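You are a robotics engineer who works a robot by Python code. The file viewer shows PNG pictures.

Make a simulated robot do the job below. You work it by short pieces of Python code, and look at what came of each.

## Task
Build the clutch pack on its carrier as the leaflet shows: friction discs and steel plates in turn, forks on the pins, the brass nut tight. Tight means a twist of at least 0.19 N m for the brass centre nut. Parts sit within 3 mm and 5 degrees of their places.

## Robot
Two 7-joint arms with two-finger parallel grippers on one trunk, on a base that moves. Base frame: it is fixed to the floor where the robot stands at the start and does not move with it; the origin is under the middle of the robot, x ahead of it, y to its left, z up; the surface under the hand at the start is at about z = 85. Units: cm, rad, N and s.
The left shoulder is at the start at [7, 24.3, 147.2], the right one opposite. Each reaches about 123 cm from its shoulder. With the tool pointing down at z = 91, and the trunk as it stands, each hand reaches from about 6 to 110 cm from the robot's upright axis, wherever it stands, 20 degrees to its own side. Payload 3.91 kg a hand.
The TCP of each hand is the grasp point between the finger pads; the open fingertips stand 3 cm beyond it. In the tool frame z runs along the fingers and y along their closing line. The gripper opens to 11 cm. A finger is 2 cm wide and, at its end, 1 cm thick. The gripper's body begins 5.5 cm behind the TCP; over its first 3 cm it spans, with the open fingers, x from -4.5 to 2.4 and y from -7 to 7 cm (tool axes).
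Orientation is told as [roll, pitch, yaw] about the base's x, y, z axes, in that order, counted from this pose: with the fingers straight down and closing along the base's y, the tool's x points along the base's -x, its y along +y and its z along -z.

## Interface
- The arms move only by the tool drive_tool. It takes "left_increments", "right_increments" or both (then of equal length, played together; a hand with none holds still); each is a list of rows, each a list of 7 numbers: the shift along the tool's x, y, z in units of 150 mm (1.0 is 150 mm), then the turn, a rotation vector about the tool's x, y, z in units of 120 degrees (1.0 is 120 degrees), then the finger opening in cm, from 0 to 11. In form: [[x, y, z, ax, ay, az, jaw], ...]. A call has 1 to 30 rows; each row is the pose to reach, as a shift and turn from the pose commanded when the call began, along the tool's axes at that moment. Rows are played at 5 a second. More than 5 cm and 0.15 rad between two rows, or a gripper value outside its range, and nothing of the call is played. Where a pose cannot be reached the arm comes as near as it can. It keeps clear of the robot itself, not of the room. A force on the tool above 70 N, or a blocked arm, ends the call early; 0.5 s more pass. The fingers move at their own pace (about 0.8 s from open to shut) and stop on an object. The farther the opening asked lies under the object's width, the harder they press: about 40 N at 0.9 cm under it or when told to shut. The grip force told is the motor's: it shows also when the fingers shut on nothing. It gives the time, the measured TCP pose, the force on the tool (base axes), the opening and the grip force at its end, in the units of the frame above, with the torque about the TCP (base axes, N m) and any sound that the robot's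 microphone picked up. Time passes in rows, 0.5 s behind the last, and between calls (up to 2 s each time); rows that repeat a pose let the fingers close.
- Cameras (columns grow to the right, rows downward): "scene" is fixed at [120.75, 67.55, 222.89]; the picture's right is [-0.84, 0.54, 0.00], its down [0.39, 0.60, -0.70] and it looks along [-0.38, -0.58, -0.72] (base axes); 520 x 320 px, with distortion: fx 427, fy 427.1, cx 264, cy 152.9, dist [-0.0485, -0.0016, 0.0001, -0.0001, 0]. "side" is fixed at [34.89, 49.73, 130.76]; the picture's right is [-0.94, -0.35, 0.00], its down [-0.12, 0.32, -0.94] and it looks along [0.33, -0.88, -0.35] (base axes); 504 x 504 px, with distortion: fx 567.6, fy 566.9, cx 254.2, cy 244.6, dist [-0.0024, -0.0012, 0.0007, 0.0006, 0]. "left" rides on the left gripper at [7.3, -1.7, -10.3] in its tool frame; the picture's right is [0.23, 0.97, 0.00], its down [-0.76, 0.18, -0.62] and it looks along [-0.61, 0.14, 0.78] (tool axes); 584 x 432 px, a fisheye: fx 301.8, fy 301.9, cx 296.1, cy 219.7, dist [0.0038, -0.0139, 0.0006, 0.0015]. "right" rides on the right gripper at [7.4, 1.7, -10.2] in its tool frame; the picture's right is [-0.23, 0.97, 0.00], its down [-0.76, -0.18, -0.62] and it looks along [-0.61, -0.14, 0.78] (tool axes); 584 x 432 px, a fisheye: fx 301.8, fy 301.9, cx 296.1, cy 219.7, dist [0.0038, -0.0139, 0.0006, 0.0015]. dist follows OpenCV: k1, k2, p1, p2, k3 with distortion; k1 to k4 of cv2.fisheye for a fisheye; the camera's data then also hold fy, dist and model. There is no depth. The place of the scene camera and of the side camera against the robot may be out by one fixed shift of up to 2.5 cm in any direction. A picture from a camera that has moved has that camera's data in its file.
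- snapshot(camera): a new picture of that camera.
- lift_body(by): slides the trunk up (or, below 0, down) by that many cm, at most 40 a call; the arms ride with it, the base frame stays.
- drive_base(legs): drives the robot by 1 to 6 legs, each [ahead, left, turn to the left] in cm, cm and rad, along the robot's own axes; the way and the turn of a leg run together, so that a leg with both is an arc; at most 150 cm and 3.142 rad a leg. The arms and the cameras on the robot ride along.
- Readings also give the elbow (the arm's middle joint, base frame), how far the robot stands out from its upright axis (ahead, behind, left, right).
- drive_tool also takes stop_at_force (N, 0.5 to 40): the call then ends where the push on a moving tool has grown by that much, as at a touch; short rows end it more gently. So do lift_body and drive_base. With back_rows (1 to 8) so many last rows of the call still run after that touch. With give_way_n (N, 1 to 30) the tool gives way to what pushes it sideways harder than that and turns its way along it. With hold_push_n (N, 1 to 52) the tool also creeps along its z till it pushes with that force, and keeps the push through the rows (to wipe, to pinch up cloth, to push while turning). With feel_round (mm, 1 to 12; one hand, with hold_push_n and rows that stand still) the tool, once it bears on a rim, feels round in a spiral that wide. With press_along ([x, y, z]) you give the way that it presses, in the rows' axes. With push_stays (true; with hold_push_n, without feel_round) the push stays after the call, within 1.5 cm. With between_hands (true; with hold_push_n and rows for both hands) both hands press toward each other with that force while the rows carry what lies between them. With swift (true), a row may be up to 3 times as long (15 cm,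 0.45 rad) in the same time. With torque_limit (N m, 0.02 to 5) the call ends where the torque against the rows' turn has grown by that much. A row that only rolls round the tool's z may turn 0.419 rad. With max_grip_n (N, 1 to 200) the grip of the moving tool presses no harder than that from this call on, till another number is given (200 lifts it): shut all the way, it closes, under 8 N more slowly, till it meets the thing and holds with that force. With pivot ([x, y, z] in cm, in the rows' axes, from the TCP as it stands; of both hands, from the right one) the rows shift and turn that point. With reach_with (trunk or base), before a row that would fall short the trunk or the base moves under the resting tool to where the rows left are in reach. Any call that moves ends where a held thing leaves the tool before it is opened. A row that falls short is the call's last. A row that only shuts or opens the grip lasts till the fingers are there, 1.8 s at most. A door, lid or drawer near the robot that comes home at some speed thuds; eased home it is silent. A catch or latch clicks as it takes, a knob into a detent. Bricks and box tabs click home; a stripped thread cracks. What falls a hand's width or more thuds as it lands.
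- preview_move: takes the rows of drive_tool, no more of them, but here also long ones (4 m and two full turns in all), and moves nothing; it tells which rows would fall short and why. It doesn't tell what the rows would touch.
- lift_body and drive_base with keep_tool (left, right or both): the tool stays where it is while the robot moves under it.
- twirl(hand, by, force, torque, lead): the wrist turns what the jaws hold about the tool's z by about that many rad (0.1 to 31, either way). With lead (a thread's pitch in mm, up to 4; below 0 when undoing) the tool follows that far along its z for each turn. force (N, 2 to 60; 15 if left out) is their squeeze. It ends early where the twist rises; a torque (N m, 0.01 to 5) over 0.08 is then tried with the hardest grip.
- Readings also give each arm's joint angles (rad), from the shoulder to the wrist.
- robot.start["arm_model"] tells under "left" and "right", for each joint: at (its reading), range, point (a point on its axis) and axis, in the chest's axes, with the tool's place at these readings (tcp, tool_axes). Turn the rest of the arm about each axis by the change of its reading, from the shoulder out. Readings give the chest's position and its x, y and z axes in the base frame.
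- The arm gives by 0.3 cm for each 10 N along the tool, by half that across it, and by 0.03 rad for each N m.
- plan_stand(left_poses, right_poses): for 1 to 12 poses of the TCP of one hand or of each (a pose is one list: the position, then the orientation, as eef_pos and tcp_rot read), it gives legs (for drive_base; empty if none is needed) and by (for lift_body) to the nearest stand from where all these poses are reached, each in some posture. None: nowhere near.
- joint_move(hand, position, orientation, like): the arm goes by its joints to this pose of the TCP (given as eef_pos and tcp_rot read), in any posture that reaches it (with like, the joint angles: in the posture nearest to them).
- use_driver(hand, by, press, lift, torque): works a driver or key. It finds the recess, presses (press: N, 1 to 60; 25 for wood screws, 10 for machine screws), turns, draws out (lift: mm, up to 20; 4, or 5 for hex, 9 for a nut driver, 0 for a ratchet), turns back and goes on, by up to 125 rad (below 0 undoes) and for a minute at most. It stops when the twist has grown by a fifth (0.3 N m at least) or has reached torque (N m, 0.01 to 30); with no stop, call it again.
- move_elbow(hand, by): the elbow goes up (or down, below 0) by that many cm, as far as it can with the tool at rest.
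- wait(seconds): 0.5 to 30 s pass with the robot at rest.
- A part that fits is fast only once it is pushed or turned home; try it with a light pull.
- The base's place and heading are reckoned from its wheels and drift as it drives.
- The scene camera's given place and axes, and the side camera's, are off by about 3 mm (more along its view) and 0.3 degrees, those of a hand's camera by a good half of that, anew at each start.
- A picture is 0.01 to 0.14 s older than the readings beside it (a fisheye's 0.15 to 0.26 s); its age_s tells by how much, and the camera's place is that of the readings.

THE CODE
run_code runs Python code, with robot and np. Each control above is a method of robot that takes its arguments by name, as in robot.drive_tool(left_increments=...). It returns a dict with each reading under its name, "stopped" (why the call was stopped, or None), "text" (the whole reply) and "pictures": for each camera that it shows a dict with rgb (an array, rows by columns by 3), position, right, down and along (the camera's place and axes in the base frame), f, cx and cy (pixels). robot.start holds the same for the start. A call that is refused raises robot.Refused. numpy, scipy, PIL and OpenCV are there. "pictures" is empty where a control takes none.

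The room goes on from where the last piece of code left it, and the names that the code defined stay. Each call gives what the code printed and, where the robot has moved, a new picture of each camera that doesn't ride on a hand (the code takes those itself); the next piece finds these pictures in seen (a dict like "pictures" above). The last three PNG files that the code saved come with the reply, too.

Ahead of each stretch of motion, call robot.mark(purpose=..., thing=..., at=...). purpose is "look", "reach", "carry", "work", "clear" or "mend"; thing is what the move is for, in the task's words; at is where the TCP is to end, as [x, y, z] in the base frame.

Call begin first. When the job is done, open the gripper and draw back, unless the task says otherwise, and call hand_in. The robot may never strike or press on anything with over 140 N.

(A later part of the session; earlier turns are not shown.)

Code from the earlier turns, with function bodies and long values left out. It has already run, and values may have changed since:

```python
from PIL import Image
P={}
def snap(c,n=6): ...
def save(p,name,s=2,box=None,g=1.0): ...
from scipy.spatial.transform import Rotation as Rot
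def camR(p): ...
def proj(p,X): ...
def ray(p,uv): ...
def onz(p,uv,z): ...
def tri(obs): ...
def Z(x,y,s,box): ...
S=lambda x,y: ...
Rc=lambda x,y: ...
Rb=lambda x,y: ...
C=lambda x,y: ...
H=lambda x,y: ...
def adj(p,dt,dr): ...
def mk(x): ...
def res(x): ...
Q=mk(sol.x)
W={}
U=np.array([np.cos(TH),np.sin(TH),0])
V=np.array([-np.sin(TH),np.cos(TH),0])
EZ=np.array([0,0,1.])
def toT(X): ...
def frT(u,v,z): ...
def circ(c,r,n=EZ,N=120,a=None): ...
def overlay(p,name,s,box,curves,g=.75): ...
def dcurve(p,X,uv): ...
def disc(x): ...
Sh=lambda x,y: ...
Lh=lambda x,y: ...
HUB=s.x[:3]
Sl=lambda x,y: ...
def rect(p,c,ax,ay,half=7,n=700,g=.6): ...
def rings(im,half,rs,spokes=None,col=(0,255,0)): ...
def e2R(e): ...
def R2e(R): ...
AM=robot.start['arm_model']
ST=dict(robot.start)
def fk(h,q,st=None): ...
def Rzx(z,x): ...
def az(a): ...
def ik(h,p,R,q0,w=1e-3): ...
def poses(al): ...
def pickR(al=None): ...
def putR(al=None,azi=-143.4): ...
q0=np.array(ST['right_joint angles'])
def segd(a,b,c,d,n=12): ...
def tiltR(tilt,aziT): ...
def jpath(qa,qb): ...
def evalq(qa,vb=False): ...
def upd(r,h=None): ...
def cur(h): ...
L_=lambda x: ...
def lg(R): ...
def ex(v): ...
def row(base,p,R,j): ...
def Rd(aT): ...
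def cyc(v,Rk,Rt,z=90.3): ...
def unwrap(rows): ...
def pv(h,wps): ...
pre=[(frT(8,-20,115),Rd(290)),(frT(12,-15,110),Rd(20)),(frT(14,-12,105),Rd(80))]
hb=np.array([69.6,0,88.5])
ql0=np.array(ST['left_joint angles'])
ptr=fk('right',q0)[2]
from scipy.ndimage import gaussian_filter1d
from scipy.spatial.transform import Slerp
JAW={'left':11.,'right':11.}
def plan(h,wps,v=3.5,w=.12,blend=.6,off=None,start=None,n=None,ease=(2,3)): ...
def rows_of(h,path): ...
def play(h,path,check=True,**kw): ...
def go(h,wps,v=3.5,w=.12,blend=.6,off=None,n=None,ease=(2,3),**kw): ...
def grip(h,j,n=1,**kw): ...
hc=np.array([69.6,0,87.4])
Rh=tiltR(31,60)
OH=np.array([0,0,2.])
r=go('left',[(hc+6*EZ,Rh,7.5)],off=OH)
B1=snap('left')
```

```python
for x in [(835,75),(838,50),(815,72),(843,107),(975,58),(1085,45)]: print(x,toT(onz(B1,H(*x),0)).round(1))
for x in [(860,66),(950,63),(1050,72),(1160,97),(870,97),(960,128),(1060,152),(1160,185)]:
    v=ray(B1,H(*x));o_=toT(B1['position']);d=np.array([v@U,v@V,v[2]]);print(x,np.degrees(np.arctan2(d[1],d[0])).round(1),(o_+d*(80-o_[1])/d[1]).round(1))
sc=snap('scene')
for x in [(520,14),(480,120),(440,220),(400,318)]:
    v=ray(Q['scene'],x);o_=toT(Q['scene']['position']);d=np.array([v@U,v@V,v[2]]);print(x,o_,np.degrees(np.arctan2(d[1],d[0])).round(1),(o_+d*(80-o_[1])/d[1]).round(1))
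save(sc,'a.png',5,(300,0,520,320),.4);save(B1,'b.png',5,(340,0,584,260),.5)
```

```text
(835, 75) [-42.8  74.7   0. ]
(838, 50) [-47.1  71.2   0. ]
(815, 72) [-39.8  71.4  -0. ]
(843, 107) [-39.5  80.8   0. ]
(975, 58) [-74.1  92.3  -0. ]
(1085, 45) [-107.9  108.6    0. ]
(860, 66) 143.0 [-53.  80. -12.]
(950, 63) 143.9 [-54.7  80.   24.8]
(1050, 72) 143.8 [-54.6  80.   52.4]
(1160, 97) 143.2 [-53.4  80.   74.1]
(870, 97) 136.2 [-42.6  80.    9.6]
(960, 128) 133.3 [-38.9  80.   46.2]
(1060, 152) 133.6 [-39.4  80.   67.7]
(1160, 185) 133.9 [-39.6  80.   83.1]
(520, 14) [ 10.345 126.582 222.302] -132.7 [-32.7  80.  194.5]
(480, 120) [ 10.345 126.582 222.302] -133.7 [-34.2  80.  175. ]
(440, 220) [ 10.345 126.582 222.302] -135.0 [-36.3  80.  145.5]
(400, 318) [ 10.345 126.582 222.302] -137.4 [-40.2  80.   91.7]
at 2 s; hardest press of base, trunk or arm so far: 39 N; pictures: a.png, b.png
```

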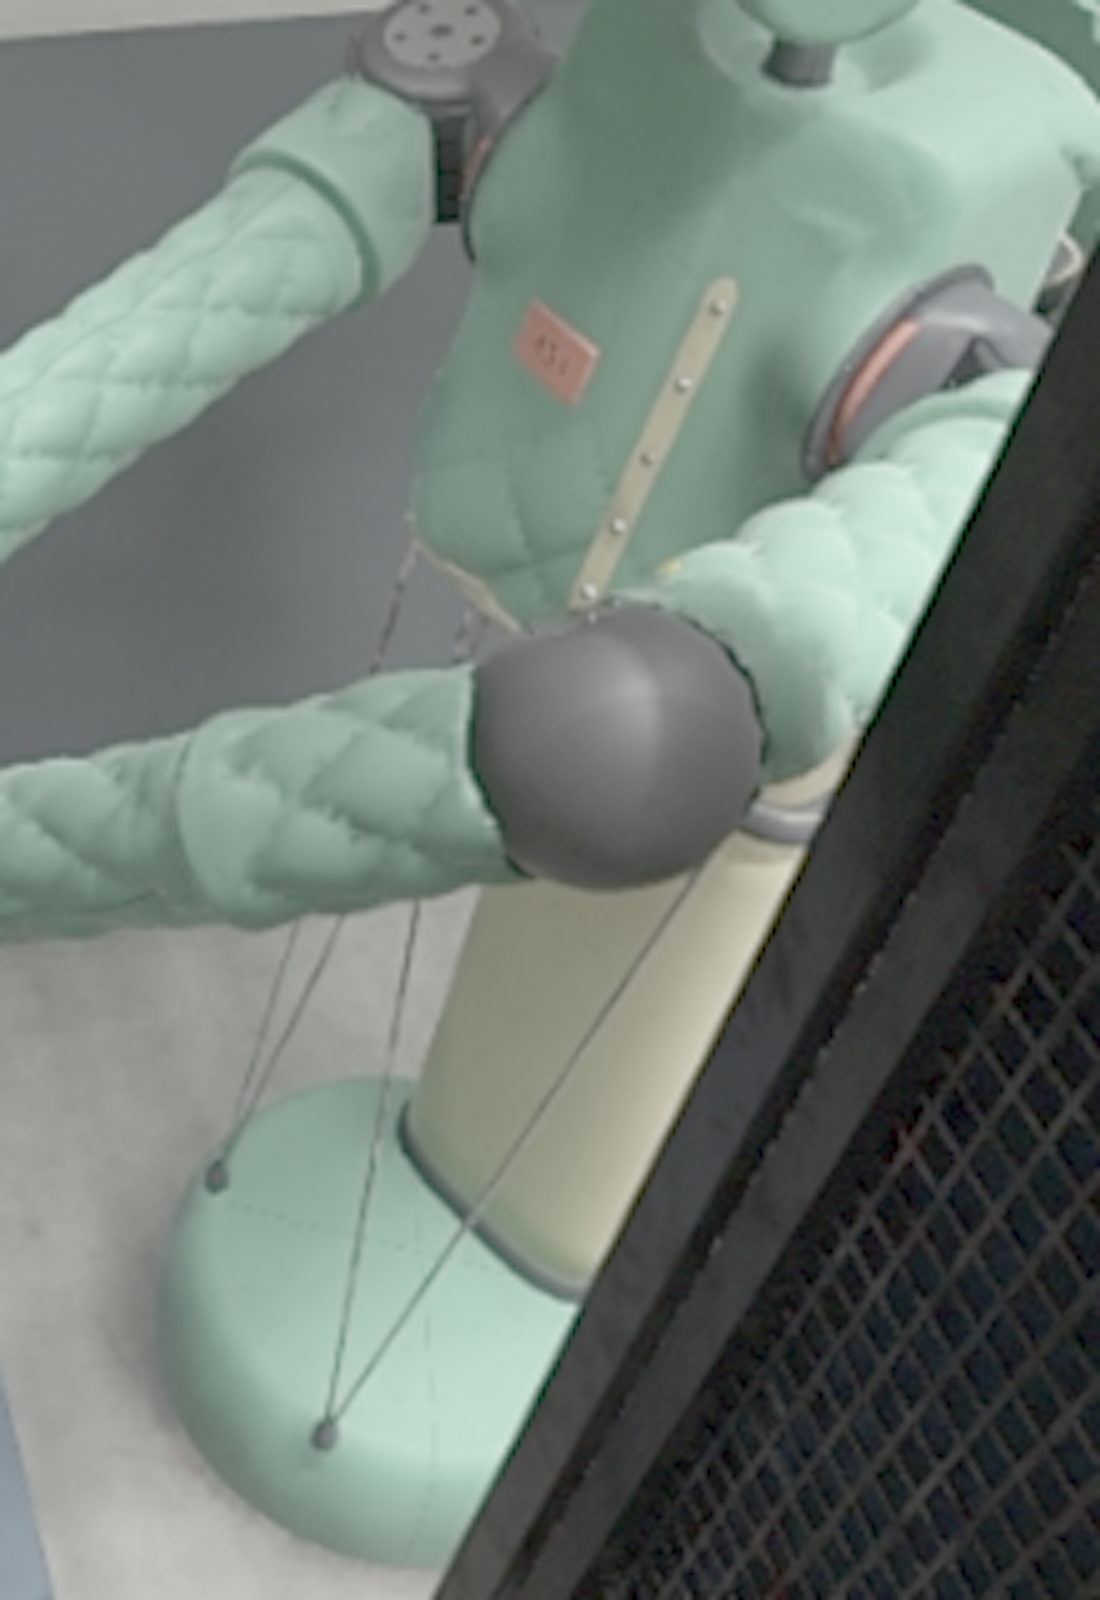

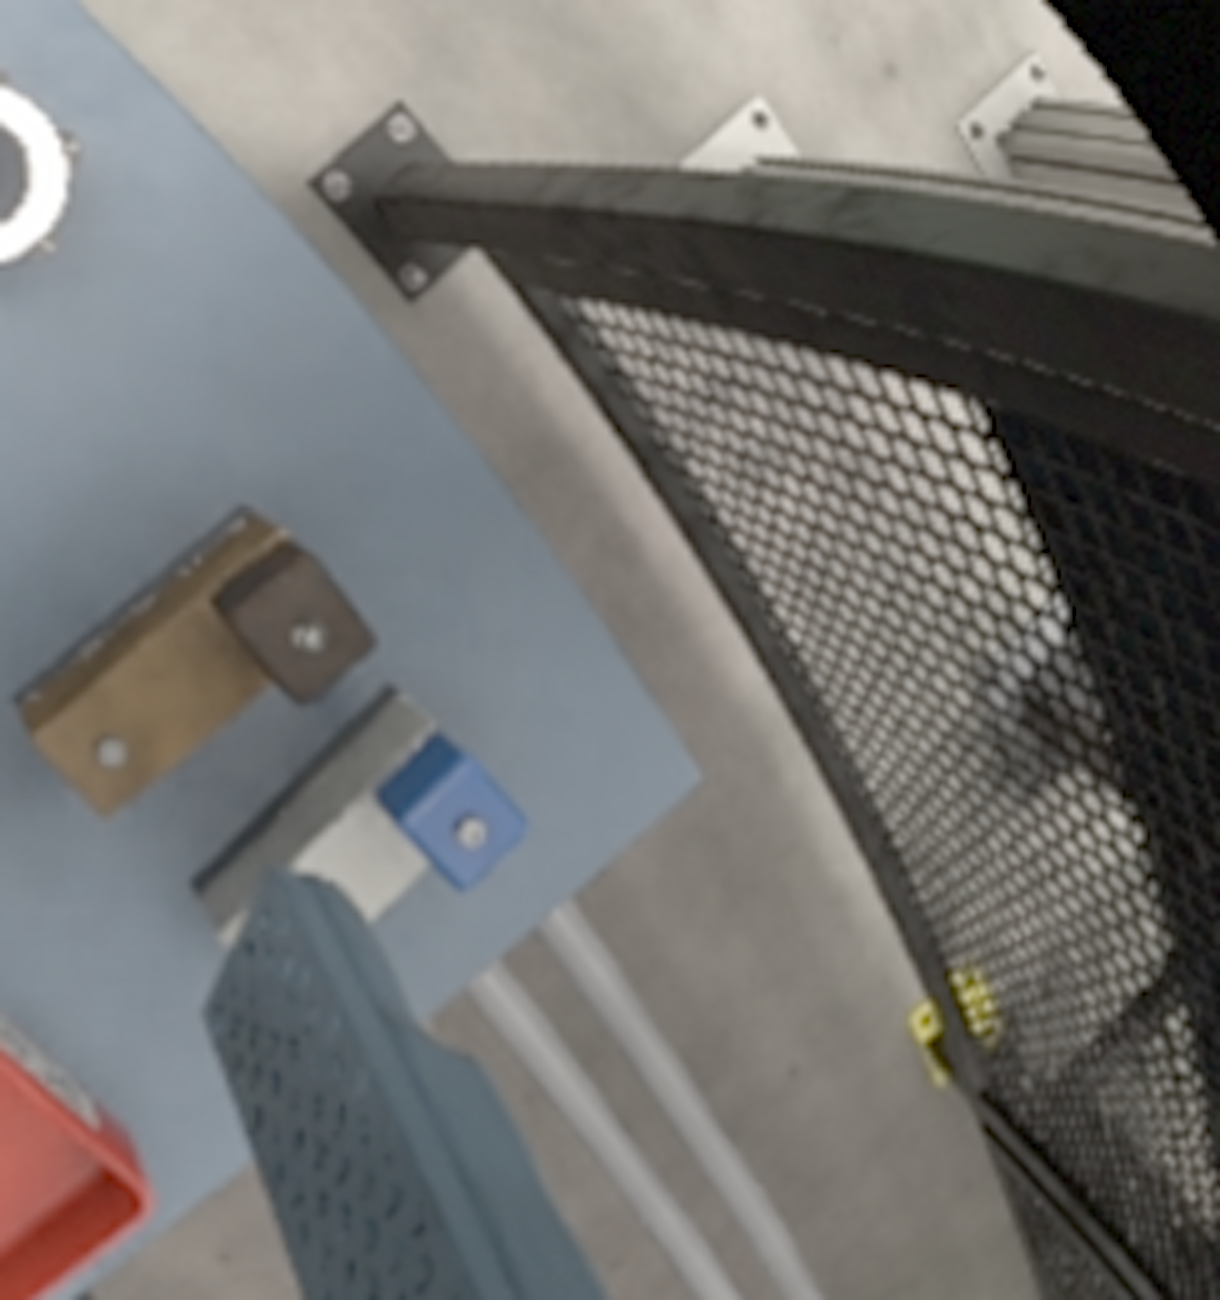

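```python
POST=np.array([frT(-46,73.4,0)[:2],frT(-40.7,73.4,0)[:2]])
def postd(q):
    pt=fk('left',q)[2];a=pt[1];d=pt[2]-pt[1];d/=np.linalg.norm(d);b=a+d*((pt[3]-a)@d)
    X=np.vstack([np.linspace(a,b,40),np.linspace(pt[3],pt[5],30)])[:,:2]
    return np.linalg.norm(X[:,None]-POST[None],axis=2).min()
def swiv(h,q):
    pt=fk(h,q)[2];d=pt[5]-pt[1];d/=np.linalg.norm(d);up=EZ-d*d[2];up/=np.linalg.norm(up);l=np.cross(up,d);e=pt[3]-pt[1];return np.degrees(np.arctan2(e@l,e@up))
def jac(h,q):
    p,R,_=fk(h,q);J=np.zeros((6,7))
    for i in range(7):
        d=np.zeros(7);d[i]=1e-4;p2,R2,_=fk(h,q+d);J[:,i]=np.r_[(p2-p)/100,lg(R2@R.T)]/1e-4
    return p,R,J
def simik(h,q,path):
    q=np.array(q,float);o=cur(h)[0]-fk(h,np.array(ST[h+'_joint angles']))[0];lo,hi=np.array(AM[h]['range']).T;out=[]
    for x in path:
        for it in range(4):
            p,R,J=jac(h,q);e=np.r_[(x[0]-o-p)/100,lg(x[1]@R.T)];q=np.clip(q+J.T@np.linalg.solve(J@J.T+1e-4*np.eye(6),e),lo,hi)
        out.append(q.copy())
    return out
ql1=np.array(ST['left_joint angles'])
print(postd(ql0),postd(ql1),swiv('left',ql0),swiv('left',ql1));print(simik('left',ql0,[cur('left')]),ql1)
qup,e=ik('left',*fk('left',ql1)[:2],ql1+np.array([.06,-.1,-.2,0,.2,-.15,0]));print(qup,fk('left',qup)[2][3],fk('left',ql1)[2][3],postd(qup))
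for tilt,azi in ((1e-3,0),(31,0),(31,60)):
    R=tiltR(tilt,azi);path=plan('left',[(hc+6*EZ,R),(hc,R),(hc+9*EZ,R),(frT(0,0,100),tiltR(tilt,90))],off=OH)
    for nm,qs in (('now',ql1),('up',qup)):
        Qs=simik('left',qs,path);print(tilt,azi,nm,np.array([postd(q) for q in Qs[::2]]).round(0),np.array([swiv('left',q) for q in Qs[::4]]).round(0),min(q[6] for q in Qs))
```

```text
4.9007834277056945 3.474862710967083 43.81096291269129 48.1648325430202
[array([ 1.909,  0.199, -2.38 ,  1.601, -1.033,  0.886, -2.008])] [ 1.888  0.223 -2.342  1.607 -1.093  0.908 -1.977]
[ 1.954  0.152 -2.454  1.607 -0.955  0.82  -2.048] [ 57.953  30.09  164.742] [ 58.449  33.575 161.457] 6.71625176909055
0.001 0 now [ 4.  4.  6.  8.  8.  7. 11. 16. 20. 25. 29. 30. 30.] [48. 45. 43. 44. 44. 44. 52.] -2.1121374043775445
0.001 0 up [ 7.  8. 10. 11. 10.  9. 13. 18. 23. 27. 31. 30. 30.] [40. 36. 39. 39. 39. 38. 49.] -2.155285310113568
31 0 now [ 4.  4.  6.  8.  9.  8.  9. 11. 14. 17. 20. 25. 28.] [49. 52. 53. 55. 58. 56. 48.] -2.583130688325988
31 0 up [ 7.  7.  8. 10. 11. 10. 11. 14. 16. 19. 22. 27. 30.] [41. 46. 47. 49. 52. 50. 43.] -2.625505345805556
31 60 now [ 3.  2.  1.  1.  1.  1.  2.  6. 11. 15. 20. 25. 28.] [49. 54. 56. 56. 55. 52. 49.] -1.971787941934052
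31 60 up [ 6.  5.  3.  2.  2.  1.  4.  8. 13. 18. 22. 27. 30.] [41. 47. 50. 50. 49. 46. 43.] -2.0433743959563473
at 2 s; hardest press of base, trunk or arm so far: 39 N; pictures: none, as the robot has not moved
```

```python
def upd(r,h=None):
    for k,v in r.items():
        if k not in('pictures',): ST[k]=v
    for h_ in ([h] if h else ['left','right']):
        if h_+'_eef_pos' in r:
            q=np.array(r[h_+'_joint angles'])
            print('t',r['time'],h_,'stop:',r['stopped'],'| pos',r[h_+'_eef_pos'],'T',toT(r[h_+'_eef_pos']).round(2),'rot',r[h_+'_tcp_rot'],'F',r[h_+'_contact_force'],'M',r[h_+'_wrist_torque'],'w',r[h_+'_width'],'g',r[h_+'_grip_force'],'\n   q',r[h_+'_joint angles'],'elT',toT(r[h_+'_elbow']).round(0),'swivel %.0f'%swiv(h_,q),'post %.1f'%postd(q) if h_=='left' else '')
    ex={k:v for k,v in r.items() if k not in robot.start and 'so far' not in k and 'allow a turn' not in k}
    if ex: print('   extra',ex)
    return r
robot.mark(purpose='mend',thing='left elbow off the fence post',at=L_(cur('left')[0]))
r=upd(robot.move_elbow(hand='left',by=5),'left')
```

```text
t 3.1 left stop: None | pos [78.44, -1.51, 111.54] T [  0.33  47.81 111.54] rot [-0.021, 0.095, 0.103] F [1.2, 0.7, -0.4] M [-0.02, 0.0, -0.04] w 9.6 g 0.0 
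   q [1.988, 0.115, -2.513, 1.609, -0.871, 0.775, -2.098] elT [-31.  67. 166.] swivel 36 post 8.5
at 3 s; hardest press of base, trunk or arm so far: 39 N; pictures: scene, side
```

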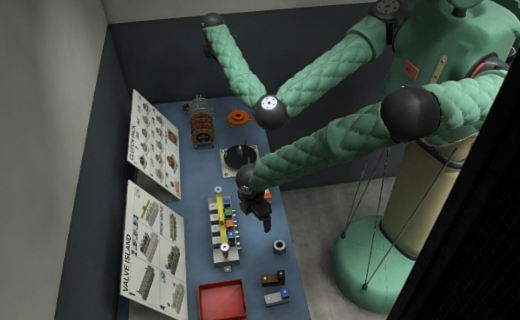

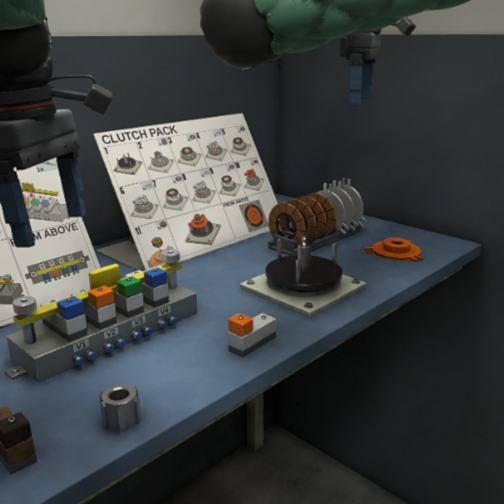

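```python
HUB=HUB+.22*U-.24*V;hc=np.r_[HUB[:2],87.4]
Rh=tiltR(31,0)
robot.mark(purpose='reach',thing='splined hub',at=L_(hc-Rh@OH))
p_,R_=cur('left');Rm_=R_@ex(.55*lg(R_.T@Rh))
path=plan('left',[(frT(-5.5,44.5,102.5),Rm_,8.5)],off=OH,ease=(1,1))
Qs=simik('left',ST['left_joint angles'],path);print(len(path),[round(postd(q),1) for q in Qs],[round(swiv('left',q)) for q in Qs])
r=play('left',path)
B2=snap('left')
Image.fromarray(rings(rect(B2,HUB,U,V,3.5,700,.8),3.5,[1.3,2.1,2.5],list(range(30,390,60)))).save('b.png')
```

```text
5 [np.float64(8.4), np.float64(8.5), np.float64(8.8), np.float64(9.3), np.float64(9.6)] [37, 39, 40, 41, 41]
t 5.3 left stop: None | pos [72.23, -2.23, 104.48] T [ -5.09  44.69 104.48] rot [0.017, 0.339, -0.17] F [-0.2, 0.1, -0.1] M [0.0, 0.02, 0.01] w 8.41 g 0.0 
   q [1.731, 0.208, -2.279, 1.562, -1.059, 1.11, -2.255] elT [-30.  72. 153.] swivel 54 post 4.6
at 5 s; hardest press of base, trunk or arm so far: 39 N; pictures: scene, side, b.png
```

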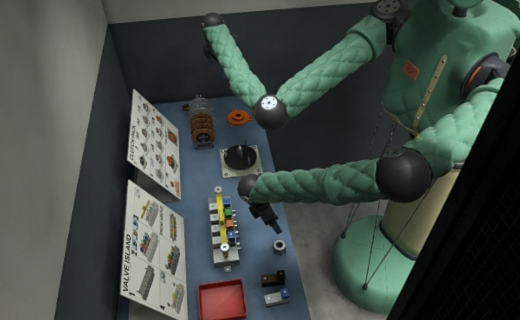

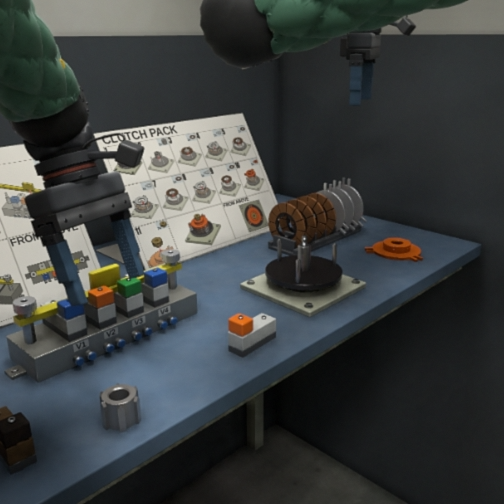

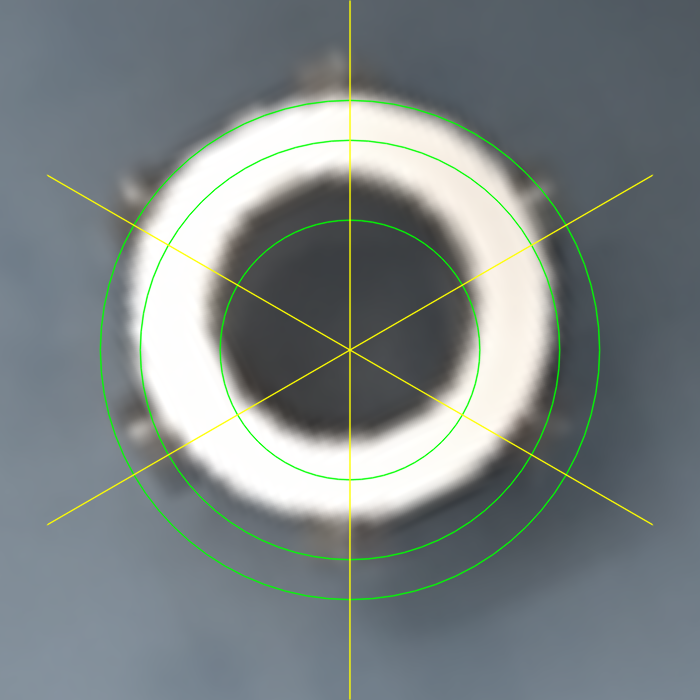

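```python
def family(h,p,R,q,steps=14,ds=.12):
    q,e=ik(h,p,R,np.array(q));out=[q];lo,hi=np.array(AM[h]['range']).T
    for sg in (1,-1):
        qq=q.copy();prev=None
        for i in range(steps):
            n=np.linalg.svd(jac(h,qq)[2])[2][-1]
            n=n*sg*np.sign(n[2]) if prev is None else n*np.sign(n@prev);prev=n
            qq,e=ik(h,p,R,qq+ds*n*2)
            if e>.01: break
            out.append(qq)
    return out
PO=POST.copy()
fams=[family('left',c-Rh@OH,Rh,ST['left_joint angles']) for c in (hc,hc+9*EZ)]
for du,dv in ((0,0),(0,-8),(0,-10),(0,-12),(-4,-10),(4,-10),(0,-15)):
    POST=PO-(du*U+dv*V)[:2];sh=du*U+dv*V
    st0=ST['chest position'];ST['chest position']=list(np.array(st0)+sh);POST=PO
    f=[family('left',c-Rh@OH,Rh,ST['left_joint angles'],8) for c in (hc,hc+9*EZ)]
    print(du,dv,[round(min(postd(q) for q in x),1) for x in f]);ST['chest position']=st0
print(ST['stands out'],toT([0,0,0]))
print([toT(onz(Q['scene'],Z(*x,3,(0,0)),0)).round(1) for x in [(850,572),(1000,552),(1180,530)]])
```

```text
0 0 [np.float64(0.4), np.float64(0.5)]
0 -8 [np.float64(3.6), np.float64(0.8)]
0 -10 [np.float64(4.9), np.float64(2.0)]
0 -12 [np.float64(6.1), np.float64(3.4)]
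-4 -10 [np.float64(7.7), np.float64(4.7)]
4 -10 [np.float64(2.6), np.float64(0.1)]
0 -15 [np.float64(8.1), np.float64(5.4)]
[85.2, 27.0, 41.7, 76.4] [-72.26   18.046   0.   ]
[array([-31.2, -48.5,   0. ]), array([-65.7, -48.6,   0. ]), array([-108.4,  -48. ,    0. ])]
at 5 s; hardest press of base, trunk or arm so far: 39 N; pictures: none, as the robot has not moved
```

```python
sh=-3*U-14*V
robot.mark(purpose='mend',thing='room between the left arm and the fence post',at=L_(cur('left')[0]+sh))
r=upd(robot.drive_base(legs=[[float(sh[0]),float(sh[1]),0.]],keep_tool='right'));print(r['robot x, y, heading'],r['chest position'],r['chest axes'])
B3=snap('left');A2=snap('right')
cur_=[circ(frT(0,0,89.0),7.1),circ(frT(0,0,94.),1.1),circ(HUB,2.1)]+[W[k][None] for k in W]
overlay(A2,'a.png',2,(0,0,584,432),cur_);overlay(B3,'b.png',2,(0,0,584,432),cur_);
```

```text
t 8.7 left stop: None | pos [64.02, -13.97, 104.6] T [ -7.96  30.65 104.6 ] rot [0.02, 0.34, -0.171] F [0.5, 0.3, 0.3] M [0.0, -0.01, -0.03] w 8.41 g 0.1 
   q [1.731, 0.208, -2.279, 1.562, -1.058, 1.112, -2.253] elT [-33.  58. 153.] swivel 54 post 14.5
t 8.7 right stop: None | pos [55.24, -69.53, 120.16] T [  6.05 -23.83 120.16] rot [0.003, 0.002, -0.003] F [-0.4, 0.6, 0.4] M [0.0, 0.01, 0.01] w 11.01 g 0.2 
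   q [1.309, -0.37, 1.436, 1.944, 1.794, 1.695, 1.597] elT [-19.  19. 135.] swivel 102 
[-8.2, -11.29, -0.004] [-6.49, -11.8, 147.33] [[0.9999, -0.0018, -0.0109], [0.0019, 1.0, 0.0011], [0.0109, -0.0011, 0.9999]]
at 9 s; hardest press of base, trunk or arm so far: 39 N; pictures: scene, side, a.png, b.png
```

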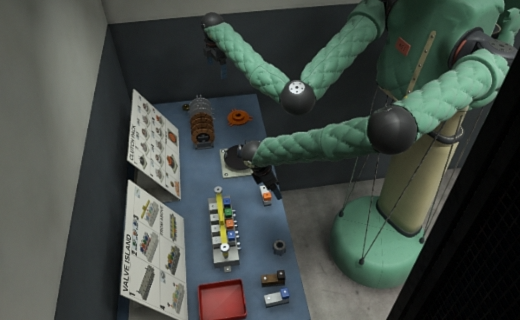

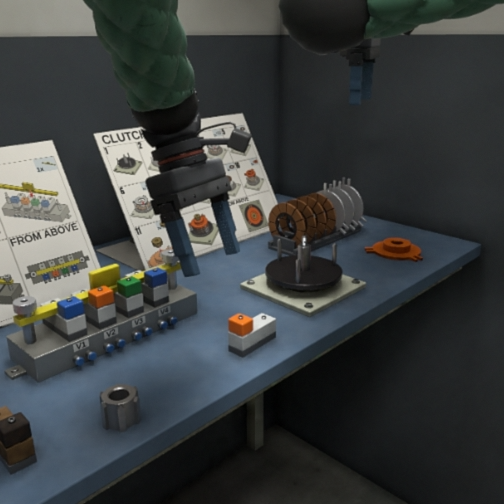

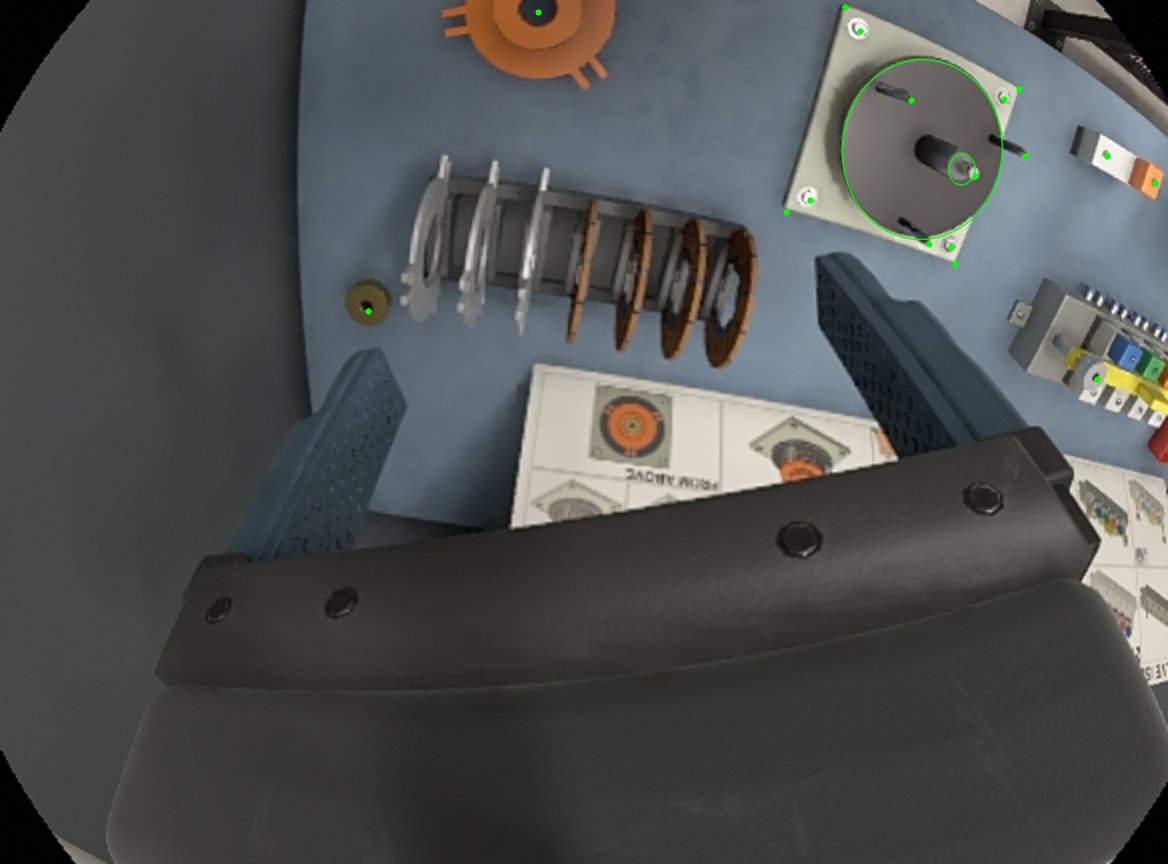

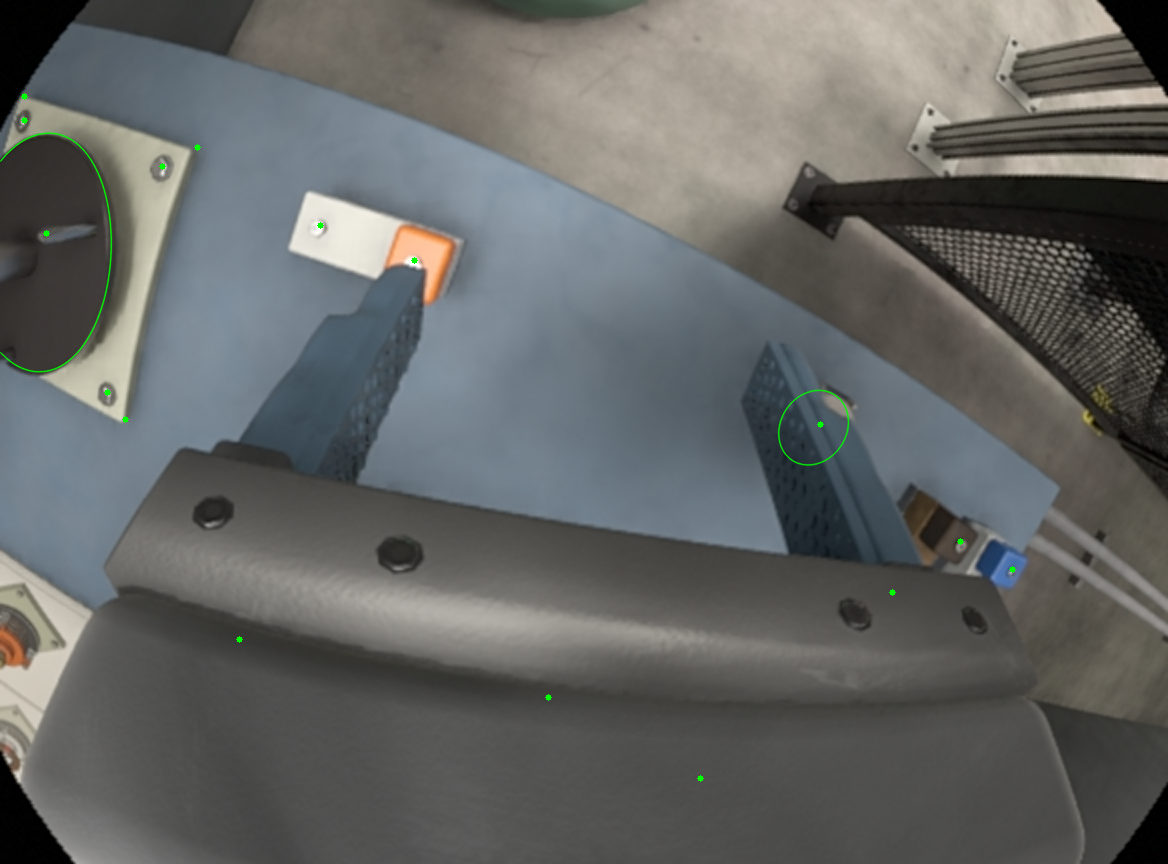

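```python
HUB=HUB-.05*U+.3*V;hc=np.r_[HUB[:2],87.4]
for a2 in (30,90):
    Rb2=tiltR(31,a2)
    pv('left',[(c-2*R[:,2],R) for c,R in [(hc+6*EZ,Rh),(hc,Rh),(hc+8*EZ-6*V,Rh),(frT(0,0,100),Rb2),(frT(0,0,91),Rb2),(frT(0,0,98),Rb2)]])
pv('right',pre+cyc(-12.1,pickR(),putR())+cyc(-33.6,pickR(),putR()))
robot.mark(purpose='reach',thing='splined hub',at=L_(hc-Rh@OH))
path=plan('left',[(hc+4.5*EZ,Rh,7.)],off=OH)
print([round(min(postd(q) for q in family('left',x[0],x[1],ST['left_joint angles'],8)),1) for x in path[1::2]])
r=play('left',path)
B4=snap('left')
Image.fromarray(rings(rect(B4,HUB,U,V,3.5,900,.8),3.5,[1.3,2.1,2.5],list(range(30,390,60)))).save('b.png')
def fingers(h,w=None):
    p,R=cur(h);w=ST[h+'_width'] if w is None else w
    return [(np.array([[1,s*w/2,0],[1,s*w/2,3],[-1,s*w/2,3],[-1,s*w/2,0]])@R.T+p,(255,0,255)) for s in (1,-1)]
overlay(B4,'a.png',4,(150,80,450,300),[circ(HUB,2.1)]+fingers('left'));
```

```text
every row is in reach
every row is in reach
every row is in reach
[np.float64(6.9), np.float64(6.7), np.float64(7.2), np.float64(7.6)]
t 11.4 left stop: None | pos [70.71, -0.47, 93.39] T [-7.18 45.7  93.39] rot [-0.001, 0.538, -0.409] F [0.1, 0.0, -1.0] M [0.01, -0.01, 0.02] w 7.11 g 0.0 
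   q [1.447, 0.318, -2.129, 1.234, -1.23, 1.443, -2.719] elT [-36.  62. 139.] swivel 64 post 8.6
at 11 s; hardest press of base, trunk or arm so far: 39 N; pictures: scene, side, b.png, a.png
```

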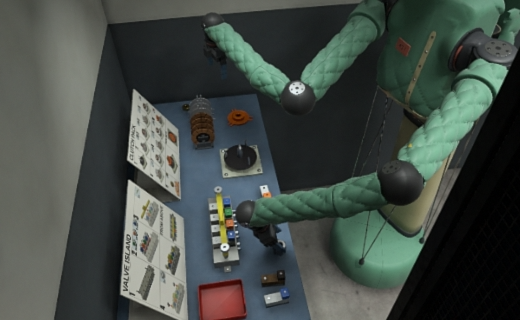

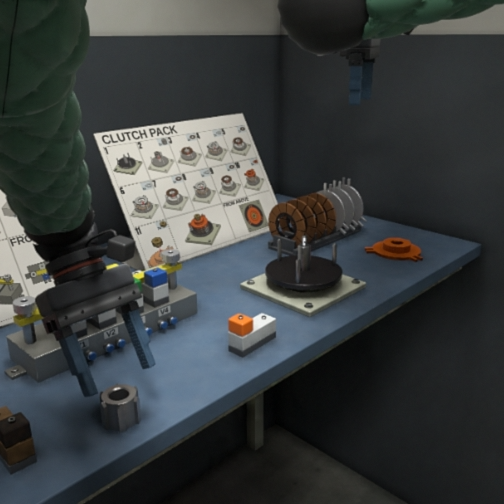

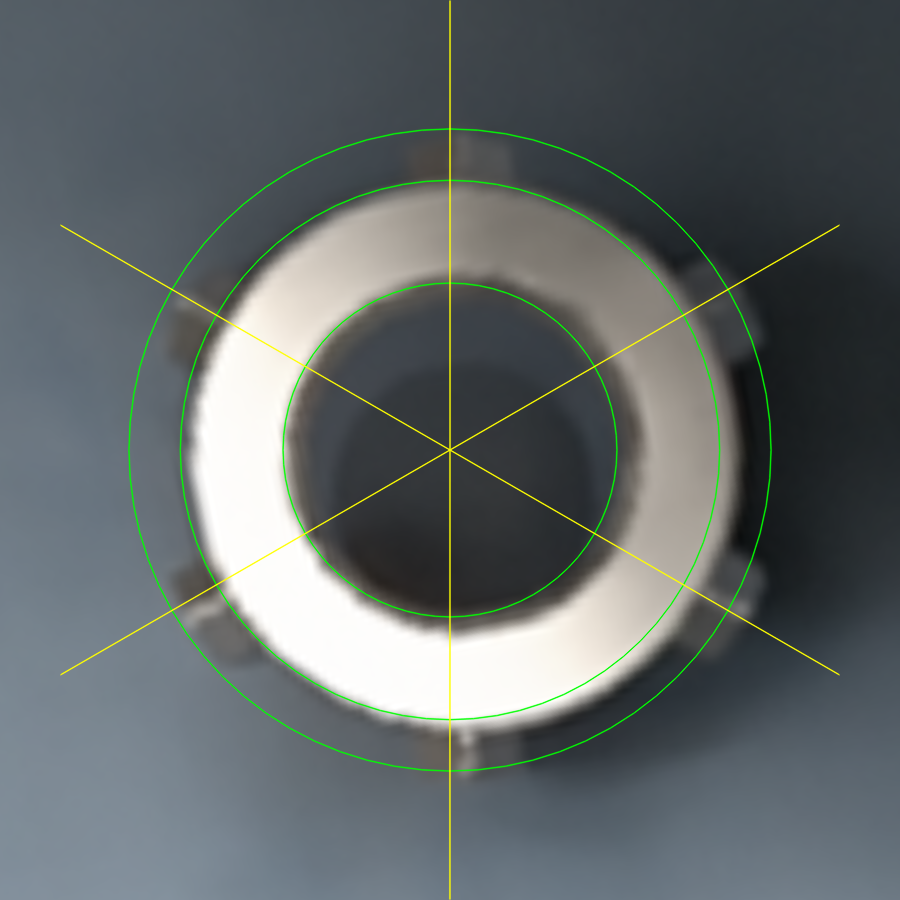

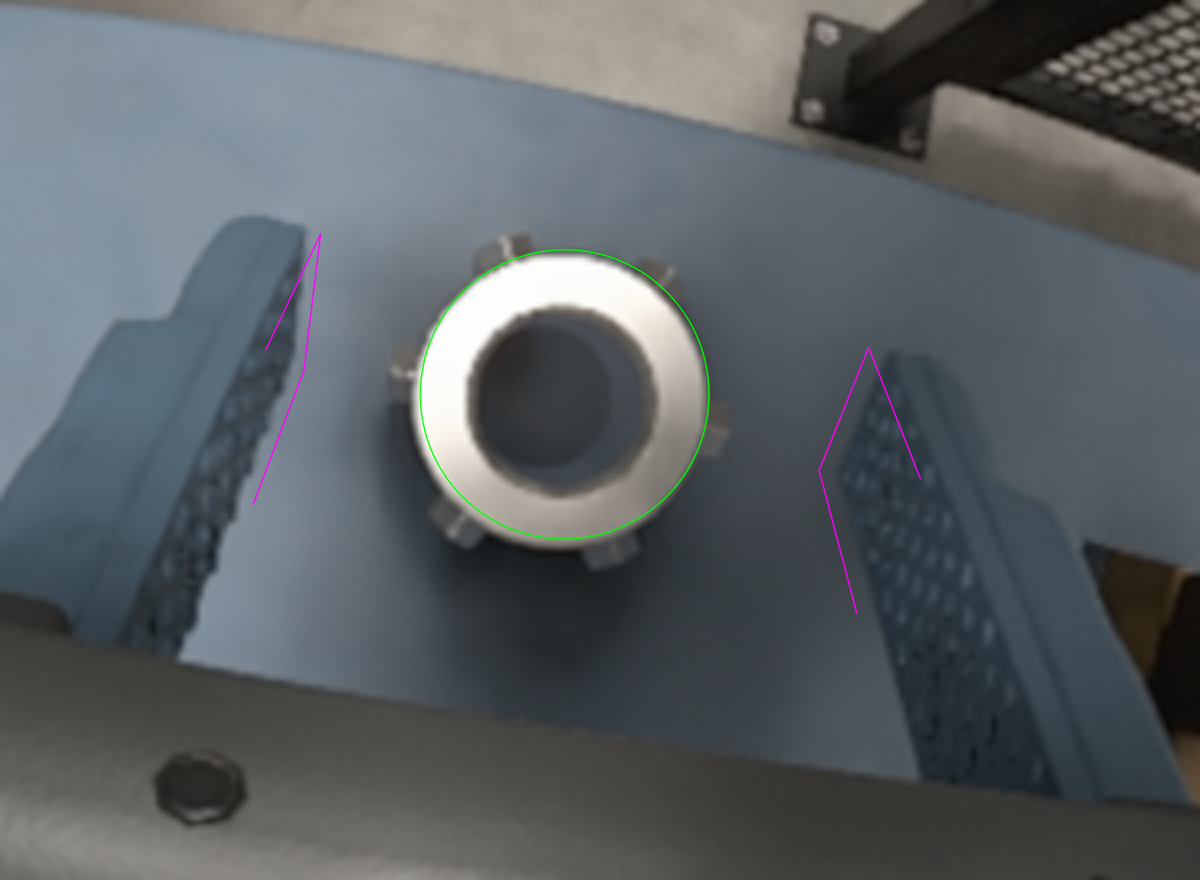

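```python
HUB=HUB+.11*U-.02*V;hc=np.r_[HUB[:2],87.4]
path=plan('left',[(hc,Rh,6.2)],off=OH,v=2,ease=(1,2));path.append((path[-1][0],path[-1][1],3.5))
r=play('left',path)
B5=snap('left')
overlay(B5,'a.png',5,(180,80,420,290),[circ(HUB,2.1),circ(HUB-3.9*EZ,1.28)]+fingers('left'));
```

```text
t 13.1 left stop: None | pos [70.97, -0.43, 89.35] T [-6.96 45.84 89.35] rot [-0.005, 0.543, -0.412] F [0.8, 1.4, 0.3] M [0.03, 0.04, -0.02] w 4.94 g 39.3 
   q [1.388, 0.288, -2.129, 1.154, -1.246, 1.428, -2.752] elT [-36.  61. 136.] swivel 64 post 10.1
at 13 s; hardest press of base, trunk or arm so far: 39 N; pictures: scene, side, a.png
```

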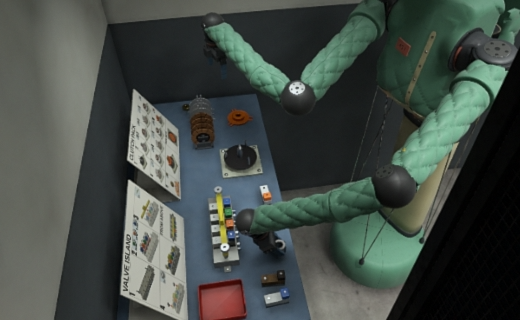

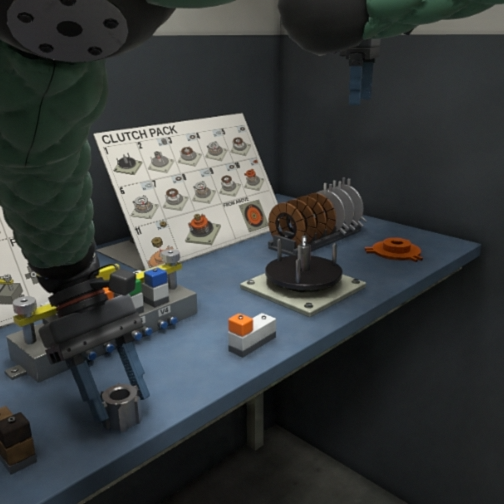

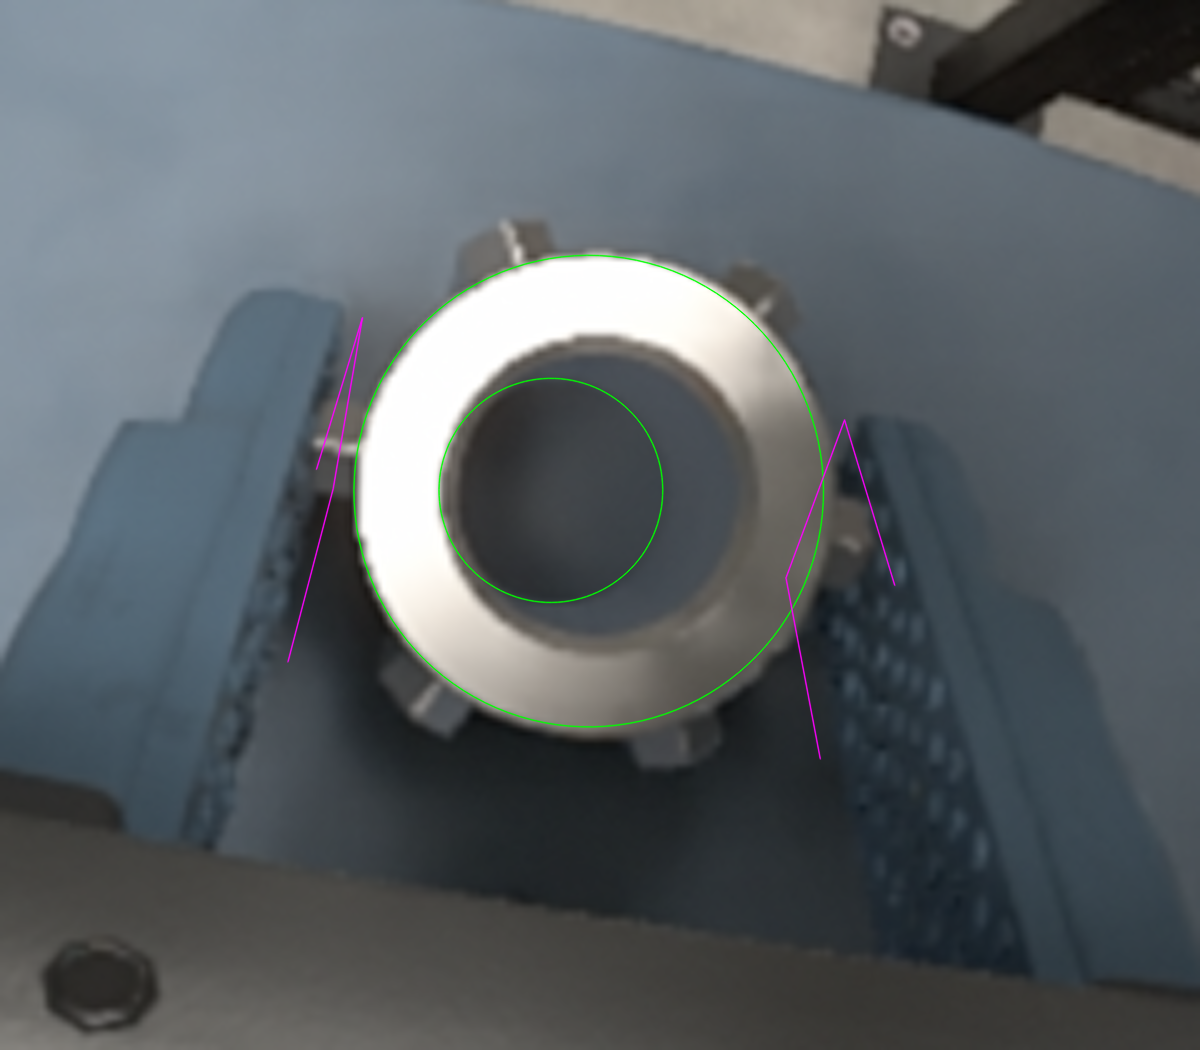

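```python
def meas(h): return np.array(ST[h+'_eef_pos'],float),e2R(ST[h+'_tcp_rot'])
CMD={h:meas(h) for h in ('left','right')}
CMD['left']=((meas('left')[0]+path[-1][0])/2,Rh@ex(.5*lg(Rh.T@meas('left')[1])))
def cur(h): return CMD[h][0].copy(),CMD[h][1].copy()
def play(h,path,check=True,**kw):
    rows=rows_of(h,path);assert len(rows)<=30,len(rows)
    if check:
        t=robot.preview_move(**{h+'_increments':rows})['text']
        if 'every row is in reach' not in t: raise RuntimeError(t)
    r=robot.drive_tool(**{h+'_increments':rows},**kw);upd(r,h);pm,Rm=meas(h)
    if r['stopped'] is None and 'hold_push_n' not in kw and 'give_way_n' not in kw:
        p,R=path[-1][:2];print('   meas-cmd',np.array([(pm-p)@U,(pm-p)@V,(pm-p)[2]]).round(2),lg(Rm@R.T).round(4))
        CMD[h]=(p+.3*(pm-p),R@ex(.3*lg(R.T@Rm)))
    else: CMD[h]=(pm,Rm)
    if r['stopped'] is None: JAW[h]=path[-1][2]
    return r
def intool(p,h):
    pm,Rm=meas(h);q=dict(p);q['position']=Rm.T@(np.array(p['position'])-pm);q['right'],q['down'],q['along']=(Rm.T@camR(p)).T;return q
def atpose(pt,pose):
    q=dict(pt);q['position']=pose[1]@pt['position']+pose[0];q['right'],q['down'],q['along']=(pose[1]@camR(pt)).T;return q
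def hsnap(h,n=6):
    t=intool(snap(h,n),h);w=atpose(t,cur(h));w['tool']=t;w['pose']=cur(h);w['meas']=meas(h);return w
pm,Rm=meas('left')
OHT=Rm.T@(HUB+.05*U+.06*V-pm);print(OHT)   # hub top centre in the tool
Rc_=tiltR(31,90)
robot.mark(purpose='carry',thing='splined hub onto the carrier shaft',at=L_(frT(0,0,92.9)-Rc_@OHT))
path=plan('left',[(HUB+3*EZ,Rh),(frT(-7,35,99),tiltR(31,15)),(frT(0,0,100.6),Rc_)],off=OHT,blend=.8)
print([round(min(postd(q) for q in family('left',x[0],x[1],ST['left_joint angles'],8)),1) for x in path[1:8:2]])
r=play('left',path)
B6=hsnap('left');A3=hsnap('right')
def pins(z,r=.4): return [circ(frT(6.08*np.cos(a),6.08*np.sin(a),z),r) for a in np.radians([0,120,240])]
cur_=[circ(frT(0,0,89.0),7.1),circ(frT(0,0,94.),1.15),circ(frT(0,0,95.6),.5)]+pins(89)+pins(93)+[W[k][None] for k in W]
overlay(B6,'a.png',4,(130,30,460,300),cur_);overlay(A3,'b.png',6,(380,0,584,170),cur_);
```

```text
[ 0.692 -0.046  0.945]
[np.float64(8.3), np.float64(8.4), np.float64(9.5), np.float64(11.5)]
t 17.9 left stop: None | pos [59.56, -44.32, 101.02] T [  0.     1.03 101.02] rot [0.004, 0.539, 1.162] F [0.2, 0.0, -3.8] M [0.05, 0.0, 0.01] w 4.94 g 40.3 
   q [1.538, -0.044, -2.11, 1.396, -1.037, 0.614, -0.878] elT [-27.  45. 143.] swivel 66 post 28.2
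   meas-cmd [ 0.05 -0.05 -0.03] [ 0.003  0.002 -0.002]
at 18 s; hardest press of base, trunk or arm so far: 39 N; pictures: scene, side, a.png, b.png
```

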